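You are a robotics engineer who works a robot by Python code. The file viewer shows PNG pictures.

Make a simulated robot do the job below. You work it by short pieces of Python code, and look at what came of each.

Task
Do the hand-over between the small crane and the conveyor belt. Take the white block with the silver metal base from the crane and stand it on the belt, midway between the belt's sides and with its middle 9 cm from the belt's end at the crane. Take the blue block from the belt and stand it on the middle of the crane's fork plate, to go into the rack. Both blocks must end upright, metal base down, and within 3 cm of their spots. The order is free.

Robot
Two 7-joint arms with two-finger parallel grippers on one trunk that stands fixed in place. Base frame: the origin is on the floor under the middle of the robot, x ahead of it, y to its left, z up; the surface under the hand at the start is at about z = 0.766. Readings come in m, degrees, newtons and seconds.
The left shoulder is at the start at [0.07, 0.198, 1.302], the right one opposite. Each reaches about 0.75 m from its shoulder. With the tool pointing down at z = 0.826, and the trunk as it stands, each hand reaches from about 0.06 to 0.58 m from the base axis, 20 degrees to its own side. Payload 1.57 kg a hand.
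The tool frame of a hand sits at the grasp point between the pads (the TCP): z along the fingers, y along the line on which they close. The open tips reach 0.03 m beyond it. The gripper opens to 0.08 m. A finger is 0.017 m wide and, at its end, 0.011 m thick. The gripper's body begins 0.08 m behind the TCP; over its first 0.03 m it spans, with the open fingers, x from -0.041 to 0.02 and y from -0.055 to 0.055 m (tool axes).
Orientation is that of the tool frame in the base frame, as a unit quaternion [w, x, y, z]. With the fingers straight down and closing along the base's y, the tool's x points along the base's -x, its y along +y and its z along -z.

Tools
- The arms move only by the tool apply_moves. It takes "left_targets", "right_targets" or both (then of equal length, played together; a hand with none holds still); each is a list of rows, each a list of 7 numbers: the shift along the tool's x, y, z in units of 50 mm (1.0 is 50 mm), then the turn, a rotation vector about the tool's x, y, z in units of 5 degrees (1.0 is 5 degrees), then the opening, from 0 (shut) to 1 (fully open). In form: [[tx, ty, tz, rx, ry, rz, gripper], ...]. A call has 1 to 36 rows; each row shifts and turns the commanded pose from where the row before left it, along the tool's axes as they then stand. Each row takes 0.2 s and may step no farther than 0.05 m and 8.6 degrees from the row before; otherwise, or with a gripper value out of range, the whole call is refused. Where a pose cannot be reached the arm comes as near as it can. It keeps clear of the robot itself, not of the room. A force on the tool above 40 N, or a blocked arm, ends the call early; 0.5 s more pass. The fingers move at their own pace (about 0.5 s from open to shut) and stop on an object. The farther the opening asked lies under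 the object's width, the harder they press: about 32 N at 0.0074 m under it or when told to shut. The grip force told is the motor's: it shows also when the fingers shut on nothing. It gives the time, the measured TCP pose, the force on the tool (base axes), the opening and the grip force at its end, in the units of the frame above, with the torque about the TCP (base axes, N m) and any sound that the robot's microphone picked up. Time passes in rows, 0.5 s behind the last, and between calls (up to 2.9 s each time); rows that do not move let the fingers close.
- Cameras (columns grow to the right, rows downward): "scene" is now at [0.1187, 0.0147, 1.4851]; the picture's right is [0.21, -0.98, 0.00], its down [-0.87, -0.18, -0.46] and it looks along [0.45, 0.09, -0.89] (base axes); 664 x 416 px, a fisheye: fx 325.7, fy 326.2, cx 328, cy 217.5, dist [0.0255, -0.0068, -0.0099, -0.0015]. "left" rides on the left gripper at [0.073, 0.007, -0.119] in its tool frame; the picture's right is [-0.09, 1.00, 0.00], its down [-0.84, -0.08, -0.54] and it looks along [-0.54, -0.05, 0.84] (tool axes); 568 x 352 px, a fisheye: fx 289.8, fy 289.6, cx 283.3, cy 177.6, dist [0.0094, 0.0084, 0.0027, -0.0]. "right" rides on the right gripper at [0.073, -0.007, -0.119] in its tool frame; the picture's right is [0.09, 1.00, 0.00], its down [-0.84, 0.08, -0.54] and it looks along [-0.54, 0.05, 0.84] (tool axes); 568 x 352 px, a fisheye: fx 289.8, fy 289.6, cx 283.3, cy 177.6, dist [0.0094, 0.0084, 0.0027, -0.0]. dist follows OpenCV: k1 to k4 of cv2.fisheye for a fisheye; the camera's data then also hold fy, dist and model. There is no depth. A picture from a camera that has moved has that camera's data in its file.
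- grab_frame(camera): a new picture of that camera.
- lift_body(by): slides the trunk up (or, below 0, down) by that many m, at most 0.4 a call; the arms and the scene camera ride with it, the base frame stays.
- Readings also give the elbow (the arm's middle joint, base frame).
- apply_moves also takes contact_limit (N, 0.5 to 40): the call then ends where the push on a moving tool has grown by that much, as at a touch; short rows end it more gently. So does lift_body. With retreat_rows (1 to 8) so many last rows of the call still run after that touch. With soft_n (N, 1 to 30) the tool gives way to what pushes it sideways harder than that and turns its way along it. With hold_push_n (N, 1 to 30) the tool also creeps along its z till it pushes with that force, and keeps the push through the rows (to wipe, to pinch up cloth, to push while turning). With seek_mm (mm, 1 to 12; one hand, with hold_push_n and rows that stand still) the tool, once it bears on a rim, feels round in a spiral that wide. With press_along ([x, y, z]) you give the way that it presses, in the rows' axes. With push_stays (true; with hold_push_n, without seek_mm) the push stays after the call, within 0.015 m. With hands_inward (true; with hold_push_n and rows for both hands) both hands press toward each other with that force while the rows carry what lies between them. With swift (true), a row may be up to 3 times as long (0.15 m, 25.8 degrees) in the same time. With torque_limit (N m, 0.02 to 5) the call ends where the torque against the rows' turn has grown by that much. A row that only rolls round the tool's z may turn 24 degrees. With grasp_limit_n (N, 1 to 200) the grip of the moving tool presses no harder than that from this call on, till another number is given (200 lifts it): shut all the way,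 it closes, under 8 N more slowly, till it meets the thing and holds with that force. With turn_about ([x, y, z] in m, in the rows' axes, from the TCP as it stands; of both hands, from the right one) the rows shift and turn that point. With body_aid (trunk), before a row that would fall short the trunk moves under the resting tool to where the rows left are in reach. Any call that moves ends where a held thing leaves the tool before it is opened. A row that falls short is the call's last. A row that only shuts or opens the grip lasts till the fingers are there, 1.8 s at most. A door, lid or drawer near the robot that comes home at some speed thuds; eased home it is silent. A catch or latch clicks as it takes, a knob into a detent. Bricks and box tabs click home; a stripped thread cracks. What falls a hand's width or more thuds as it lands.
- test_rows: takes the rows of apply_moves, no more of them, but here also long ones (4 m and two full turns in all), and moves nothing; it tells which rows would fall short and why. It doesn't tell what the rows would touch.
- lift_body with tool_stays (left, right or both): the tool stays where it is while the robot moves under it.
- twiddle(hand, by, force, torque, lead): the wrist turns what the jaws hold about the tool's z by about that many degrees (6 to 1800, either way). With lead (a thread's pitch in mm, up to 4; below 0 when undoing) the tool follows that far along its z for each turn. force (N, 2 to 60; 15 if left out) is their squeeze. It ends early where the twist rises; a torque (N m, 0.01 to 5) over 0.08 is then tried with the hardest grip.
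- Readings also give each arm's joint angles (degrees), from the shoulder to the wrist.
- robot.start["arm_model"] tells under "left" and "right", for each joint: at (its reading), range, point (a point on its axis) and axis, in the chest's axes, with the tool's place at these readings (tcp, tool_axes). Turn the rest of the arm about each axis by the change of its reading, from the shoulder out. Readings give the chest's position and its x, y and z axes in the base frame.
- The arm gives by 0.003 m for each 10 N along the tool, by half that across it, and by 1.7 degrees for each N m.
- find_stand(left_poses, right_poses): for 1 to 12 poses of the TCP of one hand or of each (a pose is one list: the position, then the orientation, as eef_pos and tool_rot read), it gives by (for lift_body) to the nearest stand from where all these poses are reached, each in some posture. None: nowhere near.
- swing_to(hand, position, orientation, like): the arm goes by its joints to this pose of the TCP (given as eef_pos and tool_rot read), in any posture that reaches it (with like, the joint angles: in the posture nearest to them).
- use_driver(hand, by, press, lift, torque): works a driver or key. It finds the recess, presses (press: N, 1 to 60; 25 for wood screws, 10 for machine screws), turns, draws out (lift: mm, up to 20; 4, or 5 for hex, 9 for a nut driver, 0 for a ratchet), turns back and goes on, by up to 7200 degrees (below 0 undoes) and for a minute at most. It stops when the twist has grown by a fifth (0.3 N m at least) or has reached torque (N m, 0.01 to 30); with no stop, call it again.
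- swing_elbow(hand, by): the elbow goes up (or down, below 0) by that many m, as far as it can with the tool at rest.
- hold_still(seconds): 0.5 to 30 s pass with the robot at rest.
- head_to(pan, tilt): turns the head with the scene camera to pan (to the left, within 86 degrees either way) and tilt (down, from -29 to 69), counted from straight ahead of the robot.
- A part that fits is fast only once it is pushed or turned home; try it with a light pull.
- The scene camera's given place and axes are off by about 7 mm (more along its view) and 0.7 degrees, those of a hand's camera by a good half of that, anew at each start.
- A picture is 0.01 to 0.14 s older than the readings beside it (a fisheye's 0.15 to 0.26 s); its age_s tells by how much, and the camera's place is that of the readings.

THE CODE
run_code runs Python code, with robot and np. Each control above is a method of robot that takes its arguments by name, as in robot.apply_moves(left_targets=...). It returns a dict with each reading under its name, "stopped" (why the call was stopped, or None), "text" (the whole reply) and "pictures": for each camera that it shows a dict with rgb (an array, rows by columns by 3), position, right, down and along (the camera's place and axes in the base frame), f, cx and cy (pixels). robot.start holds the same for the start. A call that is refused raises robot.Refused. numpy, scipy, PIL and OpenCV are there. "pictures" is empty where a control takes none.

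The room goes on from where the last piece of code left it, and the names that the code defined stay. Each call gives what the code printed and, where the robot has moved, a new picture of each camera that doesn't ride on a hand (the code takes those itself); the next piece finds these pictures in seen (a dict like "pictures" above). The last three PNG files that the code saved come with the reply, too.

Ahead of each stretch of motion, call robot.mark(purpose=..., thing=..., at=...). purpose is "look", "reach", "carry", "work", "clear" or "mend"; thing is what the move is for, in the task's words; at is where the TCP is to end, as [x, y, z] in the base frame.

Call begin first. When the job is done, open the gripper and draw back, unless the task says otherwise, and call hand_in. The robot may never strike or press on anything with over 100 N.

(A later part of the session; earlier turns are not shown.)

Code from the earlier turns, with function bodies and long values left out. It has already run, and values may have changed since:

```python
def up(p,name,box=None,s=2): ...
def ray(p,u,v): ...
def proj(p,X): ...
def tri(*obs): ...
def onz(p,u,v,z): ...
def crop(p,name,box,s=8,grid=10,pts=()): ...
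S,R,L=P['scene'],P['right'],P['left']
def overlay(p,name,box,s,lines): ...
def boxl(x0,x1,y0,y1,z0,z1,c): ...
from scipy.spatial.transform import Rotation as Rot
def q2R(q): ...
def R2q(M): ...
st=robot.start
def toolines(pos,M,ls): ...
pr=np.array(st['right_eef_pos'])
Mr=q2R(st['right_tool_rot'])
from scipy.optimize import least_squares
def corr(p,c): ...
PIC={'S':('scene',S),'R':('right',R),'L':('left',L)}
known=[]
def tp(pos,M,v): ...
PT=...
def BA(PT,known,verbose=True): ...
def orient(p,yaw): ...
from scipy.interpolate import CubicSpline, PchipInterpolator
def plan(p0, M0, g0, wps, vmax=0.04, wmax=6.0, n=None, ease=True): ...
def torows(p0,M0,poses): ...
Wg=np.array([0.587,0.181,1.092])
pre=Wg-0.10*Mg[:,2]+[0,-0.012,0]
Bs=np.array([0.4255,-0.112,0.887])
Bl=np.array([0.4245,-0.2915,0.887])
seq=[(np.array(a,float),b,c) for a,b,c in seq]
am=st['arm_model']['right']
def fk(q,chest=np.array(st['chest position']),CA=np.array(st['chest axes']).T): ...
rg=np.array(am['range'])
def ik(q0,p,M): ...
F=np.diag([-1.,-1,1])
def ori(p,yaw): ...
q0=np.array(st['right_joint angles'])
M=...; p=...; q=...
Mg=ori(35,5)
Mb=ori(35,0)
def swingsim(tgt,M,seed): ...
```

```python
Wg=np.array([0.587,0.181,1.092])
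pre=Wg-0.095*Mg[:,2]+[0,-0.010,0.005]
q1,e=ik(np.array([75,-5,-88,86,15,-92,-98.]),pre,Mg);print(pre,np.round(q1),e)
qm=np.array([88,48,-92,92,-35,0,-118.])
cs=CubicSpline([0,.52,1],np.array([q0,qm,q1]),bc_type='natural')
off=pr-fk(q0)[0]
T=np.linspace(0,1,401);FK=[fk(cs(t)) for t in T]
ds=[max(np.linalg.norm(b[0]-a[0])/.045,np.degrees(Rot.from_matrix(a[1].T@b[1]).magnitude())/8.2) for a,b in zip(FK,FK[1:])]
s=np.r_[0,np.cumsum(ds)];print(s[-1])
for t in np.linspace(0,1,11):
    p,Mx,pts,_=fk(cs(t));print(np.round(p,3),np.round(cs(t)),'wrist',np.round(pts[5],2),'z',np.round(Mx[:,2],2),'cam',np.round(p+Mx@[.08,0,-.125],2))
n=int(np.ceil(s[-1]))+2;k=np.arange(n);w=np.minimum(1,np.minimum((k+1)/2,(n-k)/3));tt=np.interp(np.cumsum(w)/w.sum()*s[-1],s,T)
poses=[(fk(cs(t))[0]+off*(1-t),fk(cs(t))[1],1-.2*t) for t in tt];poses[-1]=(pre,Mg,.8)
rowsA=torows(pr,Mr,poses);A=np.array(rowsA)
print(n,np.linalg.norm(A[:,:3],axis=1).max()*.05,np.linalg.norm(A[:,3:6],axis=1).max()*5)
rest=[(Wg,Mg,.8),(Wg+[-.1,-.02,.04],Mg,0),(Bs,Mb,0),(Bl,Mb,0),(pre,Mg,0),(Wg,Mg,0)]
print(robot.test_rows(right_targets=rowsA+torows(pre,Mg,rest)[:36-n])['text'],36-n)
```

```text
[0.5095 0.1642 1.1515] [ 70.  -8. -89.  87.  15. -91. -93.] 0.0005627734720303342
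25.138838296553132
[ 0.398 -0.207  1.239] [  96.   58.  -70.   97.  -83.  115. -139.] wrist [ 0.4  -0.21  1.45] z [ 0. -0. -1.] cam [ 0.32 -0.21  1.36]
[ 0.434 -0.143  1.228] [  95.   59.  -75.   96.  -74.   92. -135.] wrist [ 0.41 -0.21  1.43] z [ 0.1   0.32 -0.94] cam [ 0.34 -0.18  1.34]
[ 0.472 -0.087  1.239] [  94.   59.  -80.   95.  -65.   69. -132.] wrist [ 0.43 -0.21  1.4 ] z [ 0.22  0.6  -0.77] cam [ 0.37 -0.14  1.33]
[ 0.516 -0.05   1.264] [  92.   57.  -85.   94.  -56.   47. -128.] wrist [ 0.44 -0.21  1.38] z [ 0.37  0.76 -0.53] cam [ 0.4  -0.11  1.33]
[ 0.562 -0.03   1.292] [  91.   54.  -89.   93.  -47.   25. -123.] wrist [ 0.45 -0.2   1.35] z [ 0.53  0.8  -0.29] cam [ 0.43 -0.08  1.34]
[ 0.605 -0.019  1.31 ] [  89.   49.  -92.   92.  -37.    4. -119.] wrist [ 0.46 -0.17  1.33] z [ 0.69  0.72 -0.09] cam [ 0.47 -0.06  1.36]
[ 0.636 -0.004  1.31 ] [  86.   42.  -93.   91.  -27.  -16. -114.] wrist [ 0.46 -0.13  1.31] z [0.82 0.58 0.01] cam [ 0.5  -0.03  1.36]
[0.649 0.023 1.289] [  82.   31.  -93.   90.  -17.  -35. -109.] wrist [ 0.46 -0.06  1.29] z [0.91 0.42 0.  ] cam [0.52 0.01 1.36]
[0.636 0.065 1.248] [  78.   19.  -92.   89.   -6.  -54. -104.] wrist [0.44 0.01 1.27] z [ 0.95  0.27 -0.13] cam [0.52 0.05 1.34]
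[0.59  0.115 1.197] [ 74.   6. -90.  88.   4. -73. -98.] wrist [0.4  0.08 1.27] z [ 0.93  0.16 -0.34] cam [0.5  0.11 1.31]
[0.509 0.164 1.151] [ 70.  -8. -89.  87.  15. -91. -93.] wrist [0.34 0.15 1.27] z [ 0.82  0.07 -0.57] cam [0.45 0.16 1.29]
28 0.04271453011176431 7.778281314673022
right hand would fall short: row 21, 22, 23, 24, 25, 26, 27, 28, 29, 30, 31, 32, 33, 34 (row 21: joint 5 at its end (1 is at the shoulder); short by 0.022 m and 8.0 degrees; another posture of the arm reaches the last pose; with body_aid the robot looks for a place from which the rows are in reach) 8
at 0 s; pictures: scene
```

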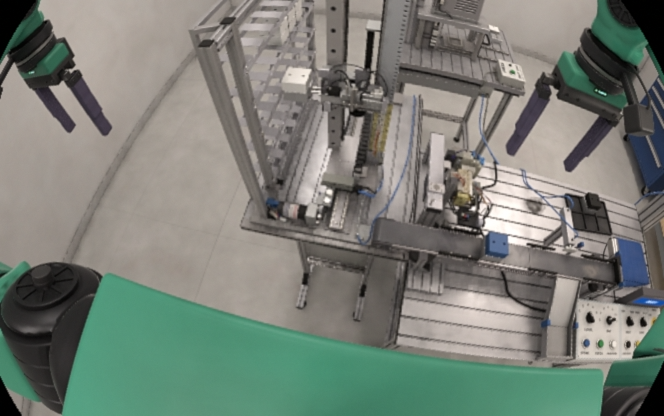

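```python
def swingstats(q1):
    b=fk(q1)[0];a=fk(q0)[0];dev=0;mx=-9;my=-9;mz=9;ln=0;pp=a;rack=9
    for t in np.linspace(0,1,21):
        p,Mx,pts,_=fk(q0+(q1-q0)*t); u=np.clip((p-a)@(b-a)/((b-a)@(b-a)),0,1)
        dev=max(dev,np.linalg.norm(p-a-u*(b-a)));ln+=np.linalg.norm(p-pp);pp=p
        for v in([0,.05,.03],[0,-.05,.03],[.09,0,-.12]):
            x=p+Mx@v;mx=max(mx,x[0]);my=max(my,x[1])
            rack=min(rack,np.linalg.norm([max(0,.42-x[0]),max(0,.23-x[1]),max(0,x[2]-1.285)]))
    return dev,mx,my,rack,ln
res=[]
for tgt in ([.48,.10,1.2],[.48,.05,1.2],[.48,.08,1.16],[.46,.08,1.24],[.46,.02,1.16]):
  for pitch in (35,50):
    for yaw in (5,25,45):
      for seed in ([70,10,-85,100,15,-90,-98],[45,10,-65,100,0,-90,-110],[90,10,-105,100,45,-90,-90]):
        qq,e=ik(np.array(seed,float),np.array(tgt),ori(pitch,yaw))
        if e<1: res.append((swingstats(qq),tgt,pitch,yaw,np.round(qq)))
res.sort(key=lambda r:r[0][0])
for r in res[:30]: print(np.round(r[0],3),*r[1:])
```

```text
[0.206 0.527 0.116 0.115 0.575] [0.46, 0.02, 1.16] 35 45 [  89.   53. -104.  136.   31.  -44. -116.]
[0.21  0.544 0.164 0.066 0.613] [0.48, 0.08, 1.16] 35 45 [  88.   37. -102.  124.   31.  -47. -112.]
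[0.218 0.545 0.178 0.055 0.654] [0.48, 0.1, 1.2] 35 45 [  92.   33.  -96.  123.   40.  -51. -115.]
[0.219 0.526 0.151 0.083 0.615] [0.46, 0.02, 1.16] 35 25 [  88.   42. -104.  136.   21.  -69.  -93.]
[0.221 0.547 0.136 0.098 0.634] [0.48, 0.05, 1.2] 35 45 [  92.   44.  -97.  130.   42.  -48. -119.]
[0.221 0.529 0.159 0.079 0.676] [0.46, 0.08, 1.24] 35 45 [  94.   38.  -90.  130.   48.  -56. -118.]
[0.223 0.544 0.194 0.039 0.653] [0.48, 0.08, 1.16] 35 25 [  89.   27. -103.  124.   25.  -70.  -91.]
[0.224 0.54  0.108 0.127 0.621] [0.46, 0.02, 1.16] 35 45 [  67.   51.  -82.  136.   33.  -53. -129.]
[0.225 0.559 0.151 0.08  0.655] [0.48, 0.08, 1.16] 35 45 [  68.   35.  -83.  124.   31.  -57. -127.]
[0.226 0.545 0.206 0.034 0.688] [0.48, 0.1, 1.2] 35 25 [ 92.  22. -97. 122.  33. -73. -93.]
[0.227 0.562 0.178 0.057 0.673] [0.48, 0.08, 1.16] 35 25 [  67.   24.  -85.  122.   17.  -79. -107.]
[0.227 0.528 0.189 0.062 0.707] [0.46, 0.08, 1.24] 35 25 [ 95.  27. -91. 129.  40. -78. -96.]
[0.228 0.545 0.167 0.076 0.664] [0.48, 0.05, 1.2] 35 25 [ 92.  34. -98. 130.  32. -71. -96.]
[0.228 0.542 0.14  0.101 0.644] [0.46, 0.02, 1.16] 35 25 [  64.   39.  -84.  135.   17.  -77. -108.]
[0.228 0.564 0.188 0.051 0.707] [0.48, 0.1, 1.2] 35 25 [  71.   18.  -80.  120.   23.  -84. -109.]
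[0.23  0.583 0.208 0.053 0.754] [0.48, 0.1, 1.2] 35 5 [  53.   -4.  -70.  106.   -2. -105. -113.]
[0.23  0.546 0.173 0.074 0.732] [0.46, 0.08, 1.24] 35 25 [  72.   20.  -74.  127.   29.  -91. -111.]
[0.231 0.563 0.164 0.067 0.696] [0.48, 0.1, 1.2] 35 45 [  71.   29.  -77.  123.   37.  -64. -129.]
[0.232 0.562 0.201 0.078 0.781] [0.46, 0.08, 1.24] 35 5 [  56.   -4.  -67.  113.    1. -113. -116.]
[0.233 0.573 0.184 0.062 0.74 ] [0.48, 0.1, 1.2] 35 25 [  51.    8.  -66.  117.   10.  -91. -126.]
[0.234 0.554 0.175 0.082 0.768] [0.46, 0.08, 1.24] 35 25 [  54.    8.  -61.  124.   14.  -99. -128.]
[0.234 0.581 0.199 0.056 0.727] [0.48, 0.08, 1.16] 35 5 [  47.    3.  -73.  109.   -5. -100. -112.]
[0.234 0.561 0.154 0.093 0.694] [0.48, 0.05, 1.2] 35 25 [  69.   29.  -78.  128.   25.  -82. -111.]
[0.234 0.571 0.174 0.07  0.708] [0.48, 0.08, 1.16] 35 25 [  46.   15.  -68.  120.    7.  -85. -125.]
[0.235 0.58  0.209 0.04  0.744] [0.48, 0.1, 1.2] 35 5 [  71.    5.  -82.  110.   17. -103.  -96.]
[0.235 0.548 0.146 0.089 0.722] [0.46, 0.08, 1.24] 35 45 [  71.   31.  -69.  130.   43.  -71. -130.]
[0.236 0.561 0.196 0.067 0.766] [0.46, 0.08, 1.24] 35 5 [  73.    6.  -77.  118.   21. -110.  -98.]
[0.238 0.563 0.122 0.114 0.685] [0.48, 0.05, 1.2] 35 45 [  69.   40.  -74.  130.   41.  -61. -132.]
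[0.238 0.578 0.201 0.043 0.716] [0.48, 0.08, 1.16] 35 5 [ 67.  11. -86. 113.  13. -99. -94.]
[0.243 0.551 0.143 0.108 0.697] [0.46, 0.02, 1.16] 35 25 [  40.   28.  -64.  134.    9.  -85. -127.]
at 0 s; pictures: none, as the robot has not moved
```

```python
res=[]
for tgt in ([.48,.08,1.18],[.48,.04,1.15],[.49,.10,1.2],[.49,.07,1.16],[.47,.10,1.16]):
  for pitch in (20,28,35):
    for yaw in (35,45,55):
      for seed in ([80,35,-95,120,25,-45,-110],[95,35,-110,120,35,-45,-110]):
        qq,e=ik(np.array(seed,float),np.array(tgt),ori(pitch,yaw))
        if e<1 and qq[5]<-25: res.append((swingstats(qq),tgt,pitch,yaw,np.round(qq)))
res.sort(key=lambda r:r[0][0])
for r in res[:30]: print(np.round(r[0],3),*r[1:])
```

```text
[0.132 0.535 0.118 0.112 0.449] [0.48, 0.04, 1.15] 20 45 [  71.   50. -100.  125.   -6.  -33.  -99.]
[0.134 0.527 0.158 0.072 0.486] [0.47, 0.1, 1.16] 20 55 [  73.   41.  -98.  120.    4.  -28. -107.]
[0.134 0.526 0.171 0.059 0.496] [0.47, 0.1, 1.16] 20 45 [  76.   37. -102.  122.   -3.  -42.  -95.]
[0.139 0.545 0.143 0.087 0.481] [0.49, 0.07, 1.16] 20 45 [  75.   43. -100.  121.   -2.  -36.  -99.]
[0.141 0.535 0.153 0.077 0.496] [0.48, 0.08, 1.18] 20 45 [  79.   41. -101.  124.    2.  -40.  -98.]
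[0.141 0.534 0.136 0.094 0.476] [0.48, 0.04, 1.15] 20 35 [  76.   45. -106.  127.   -9.  -49.  -89.]
[0.142 0.537 0.14  0.09  0.487] [0.48, 0.08, 1.18] 20 55 [  78.   45.  -99.  122.   10.  -26. -110.]
[0.142 0.528 0.169 0.061 0.512] [0.47, 0.1, 1.16] 20 45 [  68.   36.  -95.  122.   -1.  -44. -104.]
[0.143 0.528 0.157 0.073 0.502] [0.47, 0.1, 1.16] 20 55 [  69.   40.  -93.  121.    7.  -30. -114.]
[0.143 0.537 0.117 0.113 0.469] [0.48, 0.04, 1.15] 20 45 [  64.   50.  -92.  126.   -2.  -34. -106.]
[0.146 0.525 0.189 0.041 0.527] [0.47, 0.1, 1.16] 20 35 [  80.   31. -107.  122.   -4.  -58.  -87.]
[0.148 0.544 0.161 0.069 0.507] [0.49, 0.07, 1.16] 20 35 [  79.   38. -105.  122.   -5.  -51.  -89.]
[0.148 0.545 0.171 0.059 0.524] [0.49, 0.1, 1.2] 20 45 [  83.   36. -100.  121.    7.  -41.  -99.]
[0.149 0.547 0.142 0.088 0.5  ] [0.49, 0.07, 1.16] 20 45 [  67.   42.  -93.  122.    1.  -38. -107.]
[0.149 0.547 0.158 0.072 0.514] [0.49, 0.1, 1.2] 20 55 [  83.   40.  -99.  119.   15.  -27. -110.]
[0.149 0.537 0.134 0.096 0.491] [0.48, 0.04, 1.15] 20 35 [ 65.  45. -95. 127.  -8. -50. -98.]
[0.15  0.528 0.184 0.046 0.536] [0.47, 0.1, 1.16] 20 35 [ 69.  31. -97. 122.  -5. -59. -96.]
[0.15  0.537 0.151 0.079 0.514] [0.48, 0.08, 1.18] 20 45 [  71.   41.  -93.  125.    4.  -42. -106.]
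[0.15  0.534 0.171 0.059 0.524] [0.48, 0.08, 1.18] 20 35 [  82.   36. -105.  125.   -1.  -55.  -89.]
[0.151 0.537 0.139 0.091 0.505] [0.48, 0.08, 1.18] 20 55 [  73.   45.  -94.  123.   14.  -27. -116.]
[0.154 0.547 0.157 0.073 0.52 ] [0.49, 0.07, 1.16] 20 35 [ 68.  37. -95. 123.  -4. -53. -98.]
[0.156 0.537 0.167 0.063 0.537] [0.48, 0.08, 1.18] 20 35 [ 72.  36. -95. 125.  -0. -57. -98.]
[0.157 0.543 0.187 0.043 0.551] [0.49, 0.1, 1.2] 20 35 [  86.   31. -103.  122.    5.  -56.  -90.]
[0.157 0.547 0.168 0.062 0.542] [0.49, 0.1, 1.2] 20 45 [  75.   36.  -93.  122.   10.  -44. -107.]
[0.158 0.547 0.157 0.073 0.533] [0.49, 0.1, 1.2] 20 55 [  78.   40.  -94.  120.   19.  -29. -117.]
[0.162 0.546 0.182 0.049 0.564] [0.49, 0.1, 1.2] 20 35 [ 75.  31. -94. 122.   5. -58. -99.]
[0.169 0.527 0.165 0.065 0.543] [0.47, 0.1, 1.16] 28 55 [  87.   39. -106.  122.   21.  -32. -111.]
[0.17  0.537 0.126 0.104 0.512] [0.48, 0.04, 1.15] 28 45 [  84.   48. -106.  128.   12.  -37. -105.]
[0.171 0.527 0.177 0.053 0.555] [0.47, 0.1, 1.16] 28 45 [  86.   35. -105.  124.   14.  -45. -100.]
[0.175 0.547 0.151 0.079 0.541] [0.49, 0.07, 1.16] 28 45 [  86.   41. -105.  123.   16.  -39. -104.]
at 0 s; pictures: none, as the robot has not moved
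```

```python
e1=np.array([.48,.05,1.16]);M1=ori(23,28)
qq,e=ik(np.array([78,38,-104,125,0,-58,-90.]),e1,M1);print(np.round(qq),e,np.round(swingstats(qq),3))
def show(r):
    print({k:r[k] for k in r if k.startswith('right') or k in('stopped','clock','chest position') or 'sound' in k})
robot.mark(purpose='reach',thing='white block',at=[float(x) for x in Wg])
try:
    r=robot.swing_to(hand='right',position=[float(x) for x in e1],orientation=[float(x) for x in R2q(M1)],like=[float(x) for x in qq])
    print(r['text'])
    R1=robot.grab_frame(camera='right')['pictures']['right'];up(R1,'a.png')
except robot.Refused as ex: print('refused',ex)
```

```text
[  78.   38. -104.  128.   -0.  -63.  -89.] 0.0010040047804766464 [0.17  0.537 0.159 0.071 0.542]
clock: 4.3
left_eef_pos: [0.3232, 0.4245, 1.2466]
left_tool_rot: [-0.001, 0.0, 1.0, -0.001]
left_ft_force: [0.2, -0.1, 0.2]
left_torque: [0.0, -0.04, 0.03]
left_grip_width: 0.0801
left_grasp_force: 0.1
left_joint angles: [49.8, 106.7, -24.3, 117.5, 112.8, -107.8, 20.8]
left_elbow: [0.0413, 0.4407, 1.3583]
right_eef_pos: [0.4794, 0.0509, 1.16]
right_tool_rot: [-0.135, 0.809, 0.202, 0.535]
right_ft_force: [0.6, -0.4, -1.1]
right_torque: [0.04, 0.04, -0.01]
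right_grip_width: 0.0799
right_grasp_force: 0.1
right_joint angles: [76.8, 38.6, -102.7, 128.5, -0.2, -63.1, -90.8]
right_elbow: [0.2733, -0.3313, 1.247]
trunk travel left (down, up): [-0.875, 0.065]
chest position: [0.0024, 0.0013, 1.302]
chest axes: [[1.0, 0.0, -0.0019], [0.0, 1.0, -0.0012], [0.0019, 0.0012, 1.0]]
head pan, tilt: [11.9, 62.6]
at 4 s; pictures: scene, a.png
```

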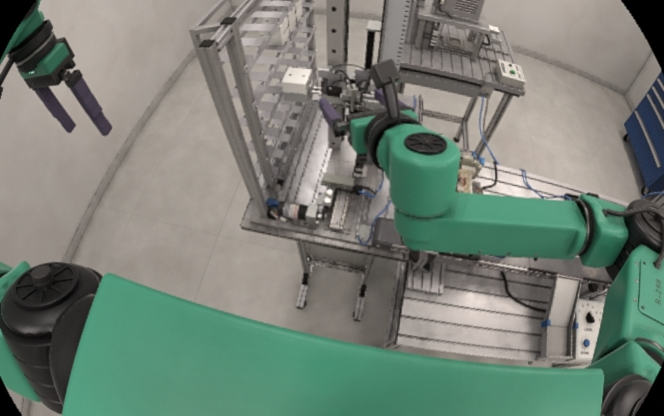

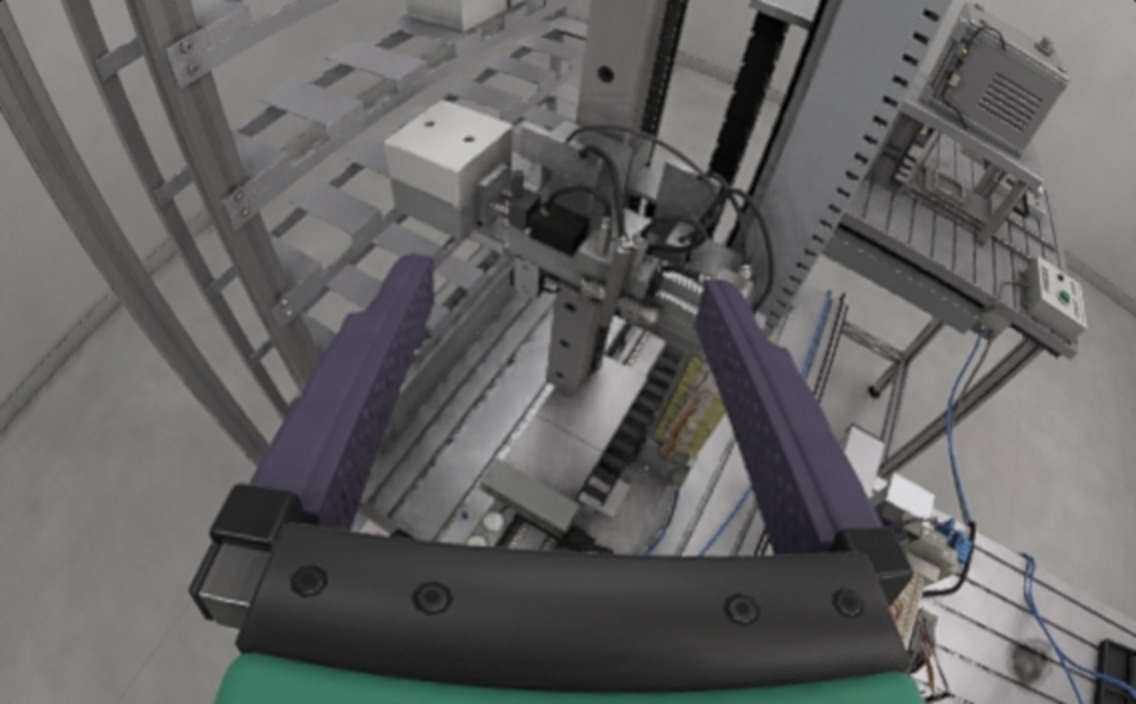

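```python
S1=seen['scene']
crop(R1,'a.png',(180,40,310,150),10)
crop(R1,'b.png',(60,0,230,180),7)
crop(R,'c.png',(470,120,568,240),10)
```

```text
at 4 s; pictures: a.png, b.png, c.png
```

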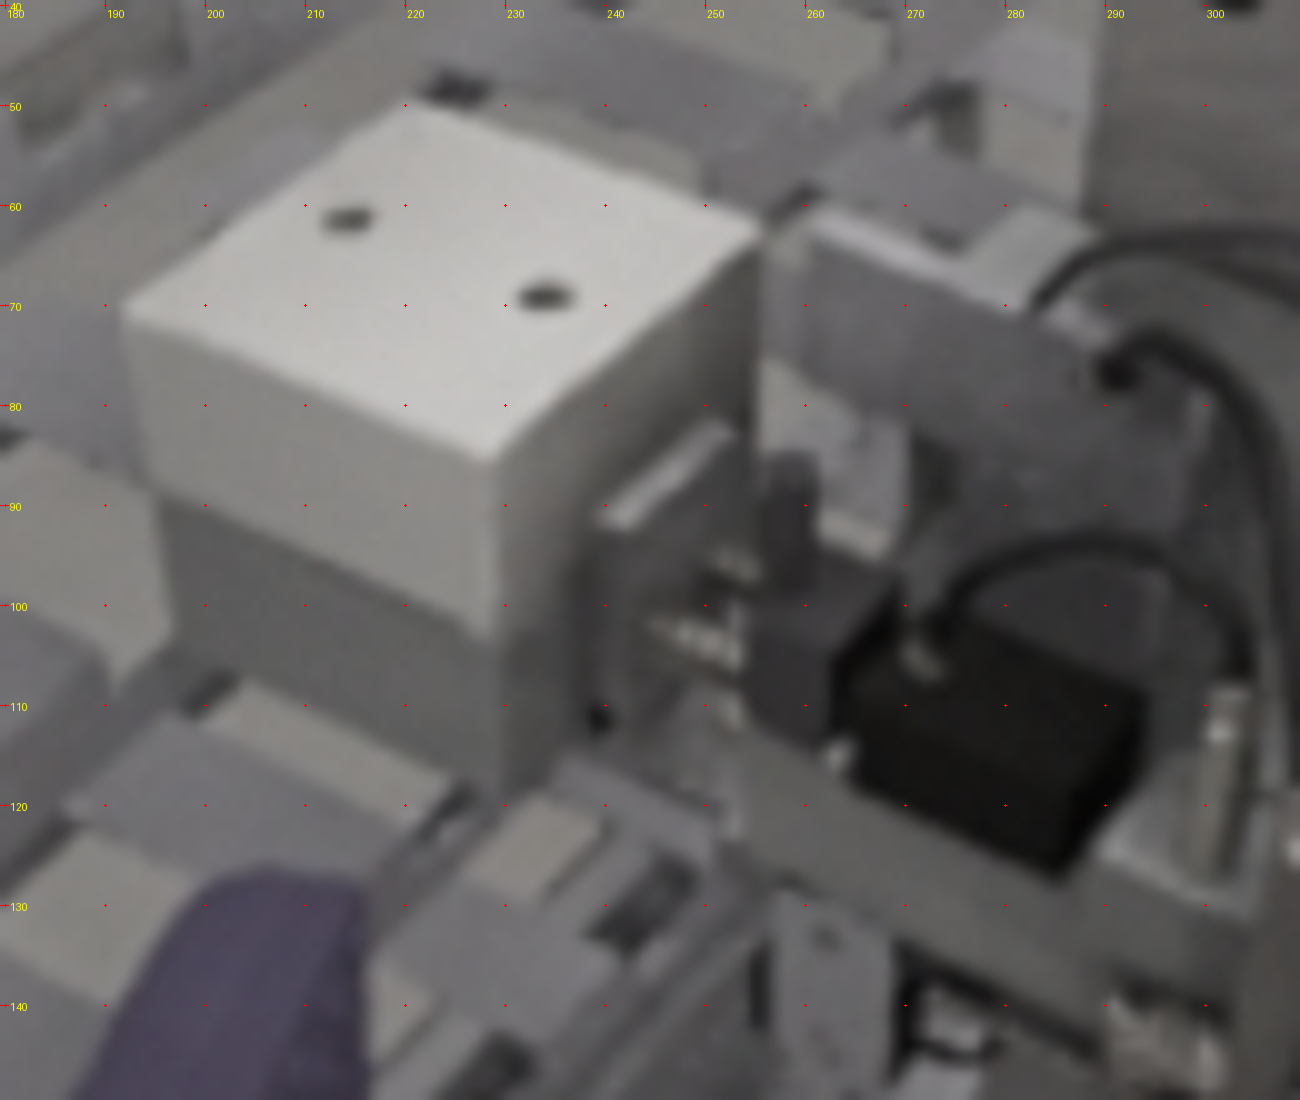

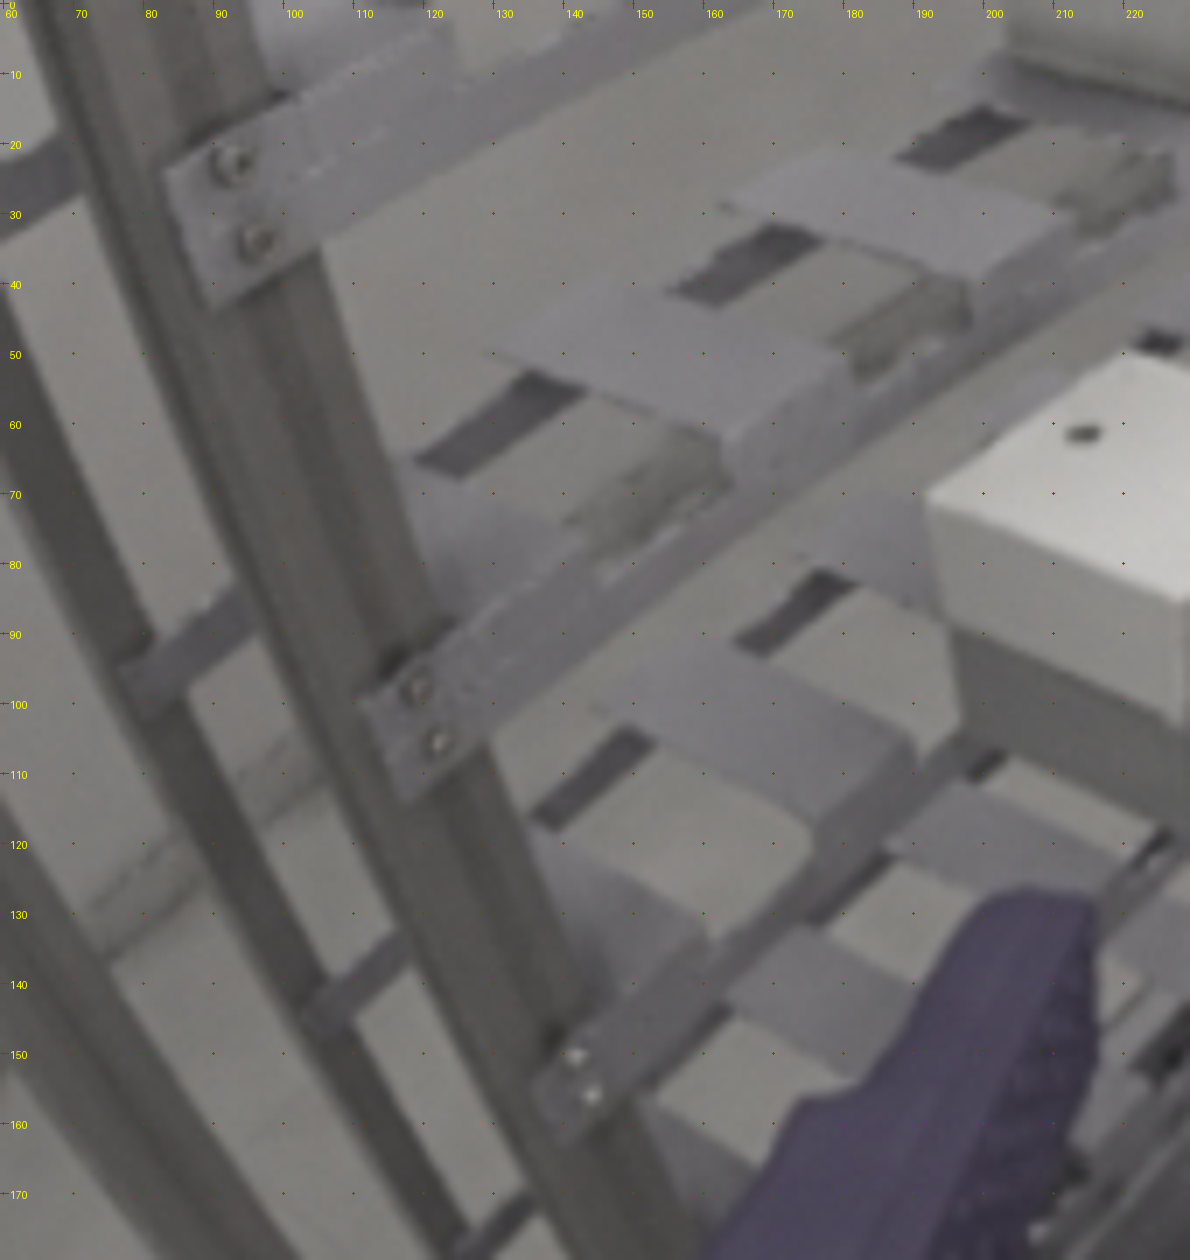

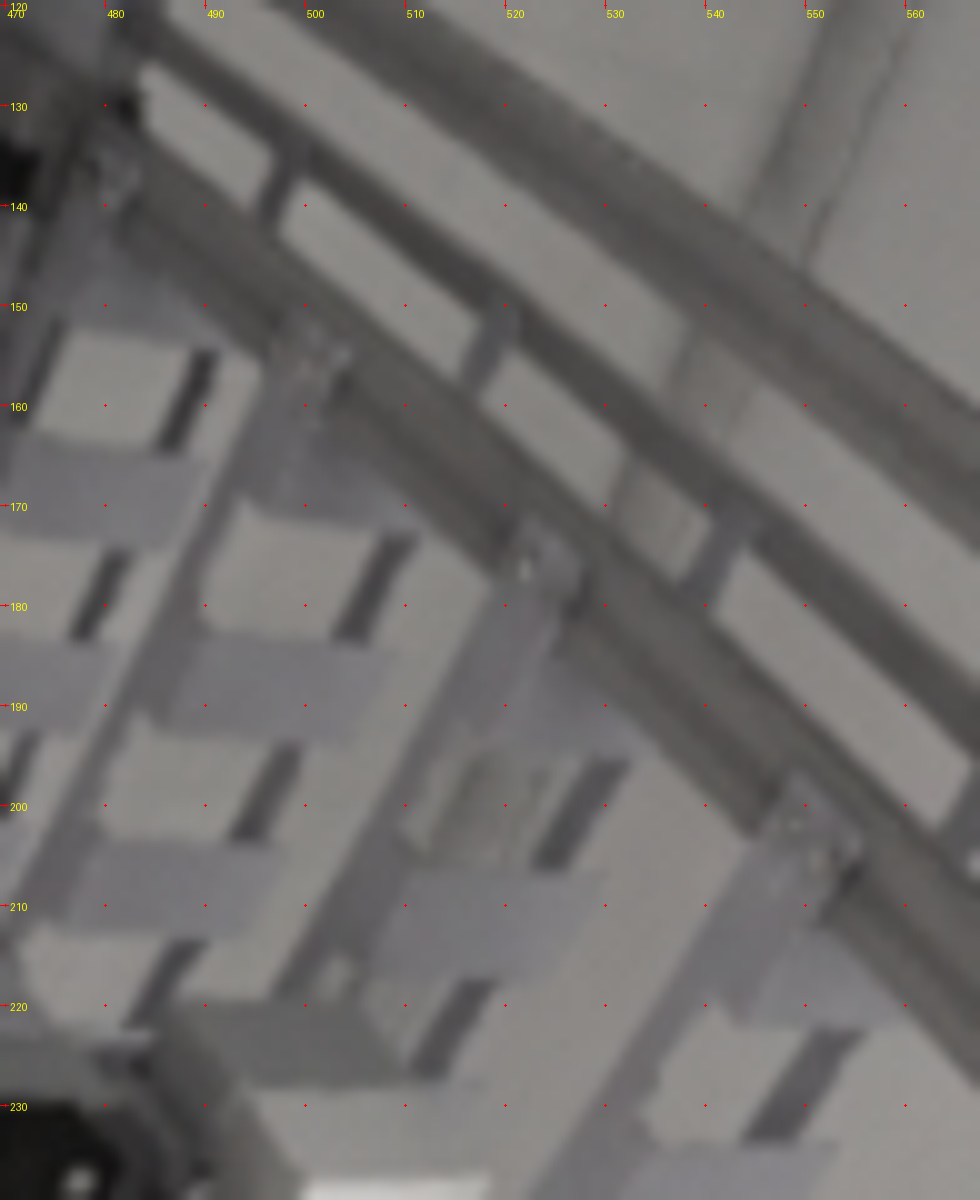

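```python
PIC['R1']=('right',R1)
PT['h1']['R1']=(214.4,61.4);PT['h2']['R1']=(234,69.2)
PT['m1']['R1']=(302.5,36.5);PT['m2']['R1']=(285,153.5);PT['m3']['R1']=(282,171.5)
PT['nl']={'S':(281,82),'R':(518.5,237),'R1':(191.5,70.3)}
PT['nr']={'S':(305,83.7),'R':(500.5,237.6),'R1':(228.5,85.5)}
PT['fr']={'S':(311,68.7),'R':(488.5,258),'R1':(256,62.3)}
PT['fl']={'S':(288,66.7),'R':(505.5,257.3),'R1':(220.5,49.5)}
PT['s3']={'R':(550.3,203.5),'R1':(94.2,28.3)}
PT['s2']={'R':(523.3,177),'R1':(120.7,101.8),'S':(246,69)}
PT['s1']={'R':(500.3,156),'R1':(143,153),'S':(254.7,107)}
PT['knob']['R1']=(271.5,105.5)
C,X,pc=BA(PT,known)
R1c=pc['R1']
def onplane(p,u,v,ax,val):
    d=ray(p,u,v);return p['position']+d*(val-p['position'][ax])/d[ax]
yr=(X['nr'][1]+X['fr'][1])/2; xn=(X['nl'][0]+X['nr'][0])/2
for uv in [(239,91),(251,81),(241.5,92.5),(253.5,82.5),(235,116),(239,111)]: print(uv,onplane(R1c,*uv,1,yr),onplane(R1c,*uv,1,yr-.004))
for uv in [(195,88),(228.5,104),(197.5,104.5),(229,120.5)]: print(uv,onplane(R1c,*uv,0,xn))
```

```text
scene [ 6.4481  4.3022 -8.6095] [ 0.6312 -0.6755 -0.3893]
right [-2.0791 -1.8659 -2.755 ] [-0.5013  0.6046  0.123 ]
left [ 1.3531 -0.2729 -0.3579] [-0.0484  0.1093 -0.0229]
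known S [0.5 0. ]
known S [-0.3  0.2]
known S [-2.1 -0.4]
known S [-3.2  0.1]
known R [-0.3  0.6]
known R [1.3 0.8]
h1 [0.595  0.1921 1.1084] [('S', 0.6), ('R', 0.5), ('R1', 0.4)]
h2 [0.5947 0.166  1.1086] [('S', 0.2), ('R', 0.4), ('R1', 0.1)]
bh1 [ 0.4358 -0.2769  0.9029] [('S', 0.3), ('R', 0.1), ('L', 0.3)]
bh2 [ 0.4355 -0.3019  0.9036] [('S', 0.3), ('R', 0.1), ('L', 0.2)]
railend [ 0.4092 -0.0629  0.8501] [('S', 0.3), ('R', 0.2), ('L', 0.1)]
railstart [ 0.4071 -0.164   0.8587] [('S', 0.8), ('R', 0.8), ('L', 0.2)]
screw1 [ 0.4065 -0.19    0.8726] [('S', 0.0), ('R', 0.0)]
screw2 [ 0.4064 -0.2326  0.8738] [('S', 0.2), ('R', 0.1)]
m1 [0.6382 0.1173 1.1433] [('S', 0.2), ('R', 0.2), ('R1', 0.2)]
m2 [0.6343 0.1152 0.967 ] [('S', 0.4), ('R', 0.4), ('R1', 0.4)]
m3 [0.6365 0.1162 0.9197] [('S', 0.1), ('R', 0.2), ('R1', 0.2)]
m4 [0.638  0.1177 1.1882] [('S', 0.1), ('R', 0.1)]
m5 [0.6379 0.1177 1.2339] [('S', 0.1), ('R', 0.1)]
knob [0.5767 0.1109 1.1005] [('S', 0.2), ('R', 0.2), ('R1', 0.1)]
red [ 0.5153 -0.227   0.8521] [('S', 0.6), ('R', 0.2), ('L', 1.0)]
w1 [0.5089 0.0983 0.852 ] [('S', 0.2), ('R', 0.3), ('L', 0.2)]
w2 [0.4864 0.0973 0.8504] [('S', 0.8), ('R', 0.5), ('L', 0.1)]
tc [0.4028 0.2963 0.7974] [('S', 0.6), ('R', 0.5), ('L', 0.1)]
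nl [0.5707 0.2015 1.1082] [('S', 0.9), ('R', 0.2), ('R1', 0.3)]
nr [0.5711 0.155  1.1078] [('S', 0.1), ('R', 0.1), ('R1', 0.1)]
fr [0.614  0.1535 1.1112] [('S', 0.7), ('R', 0.5), ('R1', 0.6)]
fl [0.6171 0.2017 1.1089] [('S', 0.3), ('R', 0.9), ('R1', 0.4)]
s3 [ 308284.3542  744853.4932 -401068.7126] [('R', 8.3), ('R1', 29.1)]
s2 [0.5112 0.2531 1.089 ] [('R', 34.4), ('R1', 0.6), ('S', 37.8)]
s1 [0.5123 0.2535 1.0012] [('R', 26.1), ('R1', 0.9), ('S', 30.8)]
(239, 91) [0.5864 0.1543 1.091 ] [0.581  0.1503 1.0965]
(251, 81) [0.6077 0.1543 1.0901] [0.6017 0.1503 1.0957]
(241.5, 92.5) [0.5906 0.1543 1.0861] [0.5851 0.1503 1.0918]
(253.5, 82.5) [0.6126 0.1543 1.085 ] [0.6064 0.1503 1.0907]
(235, 116) [0.5782 0.1543 1.0624] [0.573  0.1503 1.0688]
(239, 111) [0.5855 0.1543 1.0639] [0.5801 0.1503 1.0702]
(195, 88) [0.5709 0.2004 1.0857]
(228.5, 104) [0.5709 0.156  1.0842]
(197.5, 104.5) [0.5709 0.2007 1.0619]
(229, 120.5) [0.5709 0.1569 1.0604]
at 4 s; pictures: none, as the robot has not moved
```

```python
for k in('s1','s2','s3'): PT.pop(k)
C,X,pc=BA(PT,known,False);R1c=pc['R1']
for uv in [(94.2,28.3),(120.7,101.8),(143,153)]:
    x=onplane(R1c,*uv,1,.233);print(x,proj(pc['R'],x),proj(pc['S'],x))
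PT['s3']={'R1':(94.2,28.3),'S':(246,69)}
PT['s2']={'R':(550.3,203.5),'R1':(120.7,101.8),'S':(254.7,107)}
PT['s1']={'R':(523.3,177),'R1':(143,153),'S':(261.8,132)}
C,X,pc=BA(PT,known);R1c=pc['R1']
yr=(X['nr'][1]+X['fr'][1])/2; xn=(X['nl'][0]+X['nr'][0])/2
for uv in [(239,91),(251,81),(241.5,92.5),(253.5,82.5),(235,116),(239,111)]: print(uv,onplane(R1c,*uv,1,yr),onplane(R1c,*uv,1,yr-.004))
for uv in [(195,88),(228.5,104),(197.5,104.5),(229,120.5)]: print(uv,onplane(R1c,*uv,0,xn))
```

```text
[0.5004 0.233  1.186 ] [580.3329 236.0902] [244.213   69.0469]
[0.5005 0.233  1.1066] [550.0117 203.2665] [252.8026 104.8313]
[0.5009 0.233  1.0278] [523.0244 176.8483] [260.2845 134.303 ]
scene [  3.7336   3.1184 -10.5009] [ 0.4655 -0.5599 -0.2503]
right [-1.5669 -0.0914 -3.5722] [-0.2099  0.4493  0.115 ]
left [ 2.3109 -0.6864 -0.5507] [0.0109 0.1838 0.0422]
known S [0.8 0.1]
known S [-0.4  0.1]
known S [-1.3  0.2]
known S [-2.   0.7]
known R [-0.7 -0.8]
known R [ 1.6 -0.6]
h1 [0.5968 0.1943 1.1068] [('S', 0.4), ('R', 0.2), ('R1', 0.2)]
h2 [0.5966 0.1679 1.1067] [('S', 0.2), ('R', 0.2), ('R1', 0.2)]
bh1 [ 0.4357 -0.2784  0.8994] [('S', 0.3), ('R', 0.1), ('L', 0.3)]
bh2 [ 0.4355 -0.3037  0.9   ] [('S', 0.3), ('R', 0.2), ('L', 0.2)]
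railend [ 0.4087 -0.0626  0.8473] [('S', 0.2), ('R', 0.1), ('L', 0.2)]
railstart [ 0.4066 -0.1644  0.8555] [('S', 0.8), ('R', 0.7), ('L', 0.2)]
screw1 [ 0.4059 -0.1906  0.8696] [('S', 0.0), ('R', 0.0)]
screw2 [ 0.4058 -0.2336  0.8707] [('S', 0.1), ('R', 0.1)]
m1 [0.6401 0.1184 1.1421] [('S', 0.3), ('R', 0.2), ('R1', 0.2)]
m2 [0.6365 0.1168 0.9637] [('S', 0.2), ('R', 0.1), ('R1', 0.2)]
m3 [0.6388 0.1178 0.9158] [('S', 0.1), ('R', 0.2), ('R1', 0.1)]
m4 [0.6403 0.1191 1.1867] [('S', 0.3), ('R', 0.2)]
m5 [0.6404 0.1192 1.2327] [('S', 0.1), ('R', 0.0)]
knob [0.5782 0.112  1.0988] [('S', 0.2), ('R', 0.2), ('R1', 0.0)]
red [ 0.5156 -0.2282  0.8483] [('S', 0.6), ('R', 0.2), ('L', 1.0)]
w1 [0.509  0.0991 0.8494] [('S', 0.4), ('R', 0.5), ('L', 0.2)]
w2 [0.4863 0.0981 0.8478] [('S', 1.0), ('R', 0.6), ('L', 0.1)]
tc [0.4024 0.2979 0.795 ] [('S', 0.5), ('R', 0.3), ('L', 0.2)]
nl [0.5721 0.2037 1.1065] [('S', 0.8), ('R', 0.3), ('R1', 0.4)]
nr [0.5728 0.1569 1.106 ] [('S', 0.1), ('R', 0.1), ('R1', 0.0)]
fr [0.6162 0.1553 1.1093] [('S', 0.6), ('R', 0.4), ('R1', 0.5)]
fl [0.6191 0.2039 1.1073] [('S', 0.2), ('R', 0.4), ('R1', 0.1)]
s3 [0.4985 0.2287 1.1878] [('R1', 0.0), ('S', 0.1)]
s2 [0.4983 0.2283 1.1098] [('R', 0.2), ('R1', 0.4), ('S', 2.4)]
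s1 [0.4988 0.2277 1.0339] [('R', 0.6), ('R1', 0.2), ('S', 1.4)]
(239, 91) [0.5881 0.1561 1.0891] [0.5828 0.1521 1.0945]
(251, 81) [0.6097 0.1561 1.0883] [0.6037 0.1521 1.0938]
(241.5, 92.5) [0.5923 0.1561 1.0842] [0.5869 0.1521 1.0897]
(253.5, 82.5) [0.6146 0.1561 1.0832] [0.6085 0.1521 1.0888]
(235, 116) [0.5797 0.1561 1.0602] [0.5746 0.1521 1.0665]
(239, 111) [0.5871 0.1561 1.0618] [0.5818 0.1521 1.068 ]
(195, 88) [0.5724 0.2031 1.0836]
(228.5, 104) [0.5724 0.1579 1.082 ]
(197.5, 104.5) [0.5724 0.2034 1.0596]
(229, 120.5) [0.5724 0.1588 1.058 ]
at 4 s; pictures: none, as the robot has not moved
```

```python
def cur(r): return np.array(r['right_eef_pos']),q2R(r['right_tool_rot'])
Mg=ori(20,5);Mb=ori(20,0)
Wg=np.array([0.582,0.1795,1.111])
pre=Wg-0.075*Mg[:,2]+[0,-0.004,0.004]
p0,M0=e1,M1
rows,poses=plan(p0,M0,1,[(pre,Mg,.76)],vmax=.035,wmax=5)
Bs=np.array([0.422,-0.112,0.903]); Bl=np.array([0.4215,-0.291,0.903])
rest=[(Wg,Mg,.8),(Wg+[0,0,.04],Mg,0),(Wg+[-.1,-.02,.04],Mg,0),(np.array([.44,-.05,1.02]),Mb,0),(Bs,Mb,0),(Bs+[-.03,0,.04],Mb,0),(Bl+[-.03,0,.04],Mb,0),(Bl,Mb,0),(np.array([.44,-.05,1.04]),Mb,0),(pre,Mg,0),(Wg,Mg,0)]
t=robot.test_rows(right_targets=rows+torows(pre,Mg,rest))['text'];print(len(rows),pre,t)
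if 'every row' in t:
    r=robot.apply_moves(right_targets=rows);show(r)
    R2=robot.grab_frame(camera='right')['pictures']['right'];up(R2,'a.png')
```

```text
8 [0.5118 0.1694 1.1407] every row is in reach
{'stopped': None, 'clock': 6.4, 'right_eef_pos': [0.5117, 0.1696, 1.1405], 'right_tool_rot': [-0.024, 0.819, 0.038, 0.572], 'right_ft_force': [-0.8, 0.2, 0.3], 'right_torque': [0.02, 0.0, -0.02], 'right_grip_width': 0.0614, 'right_grasp_force': 0.1, 'right_joint angles': [72.1, -6.5, -102.1, 86.9, 2.5, -88.0, -79.7], 'right_elbow': [0.3027, -0.1424, 1.2203], "right joints allow a turn about the tool's z of": [140.0, -120.0], 'chest position': [0.0018, 0.0027, 1.3014]}
at 6 s; pictures: scene, a.png
```

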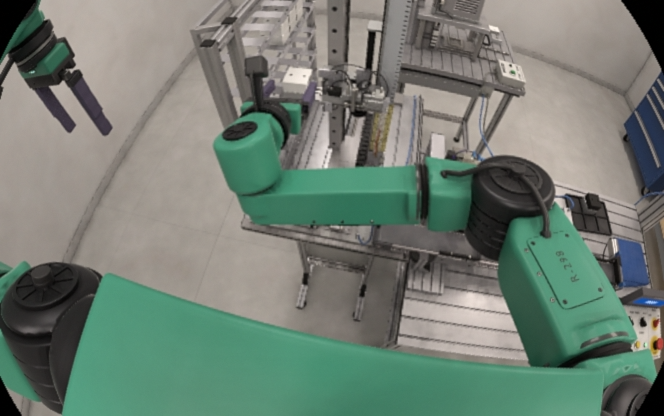

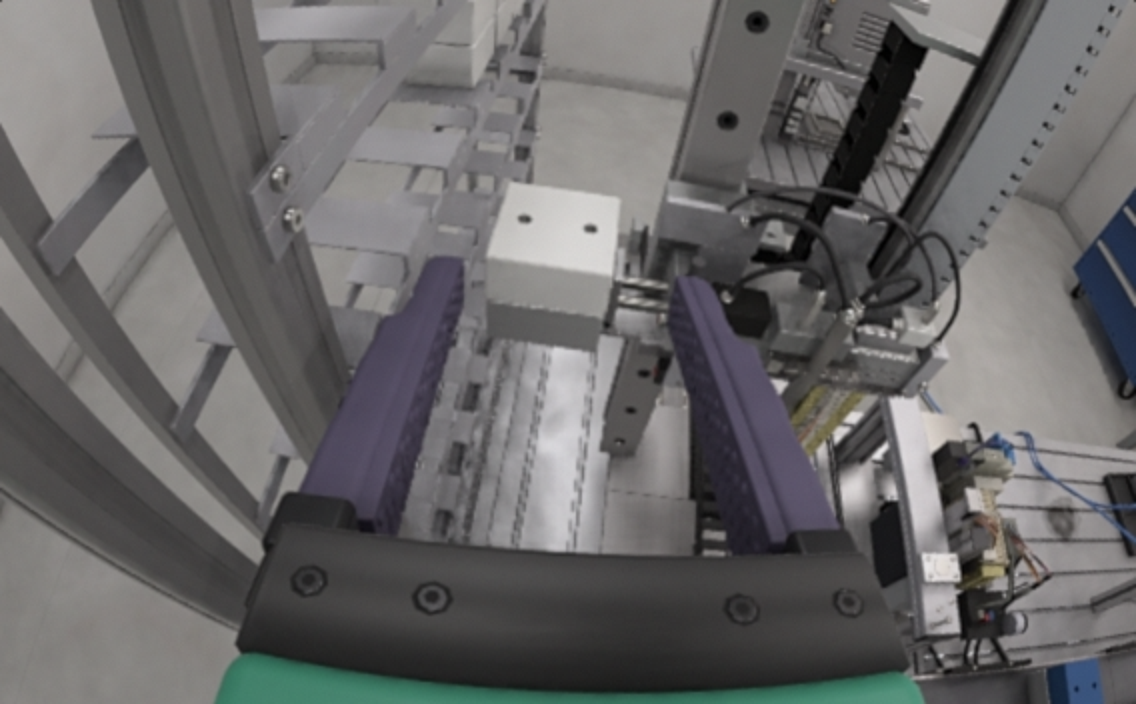

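```python
S2=seen['scene']
crop(R2,'a.png',(230,80,380,190),9)
crop(R2,'b.png',(110,60,240,170),8)
crop(S2,'c.png',(205,40,345,200),7)
```

```text
at 6 s; pictures: a.png, b.png, c.png
```

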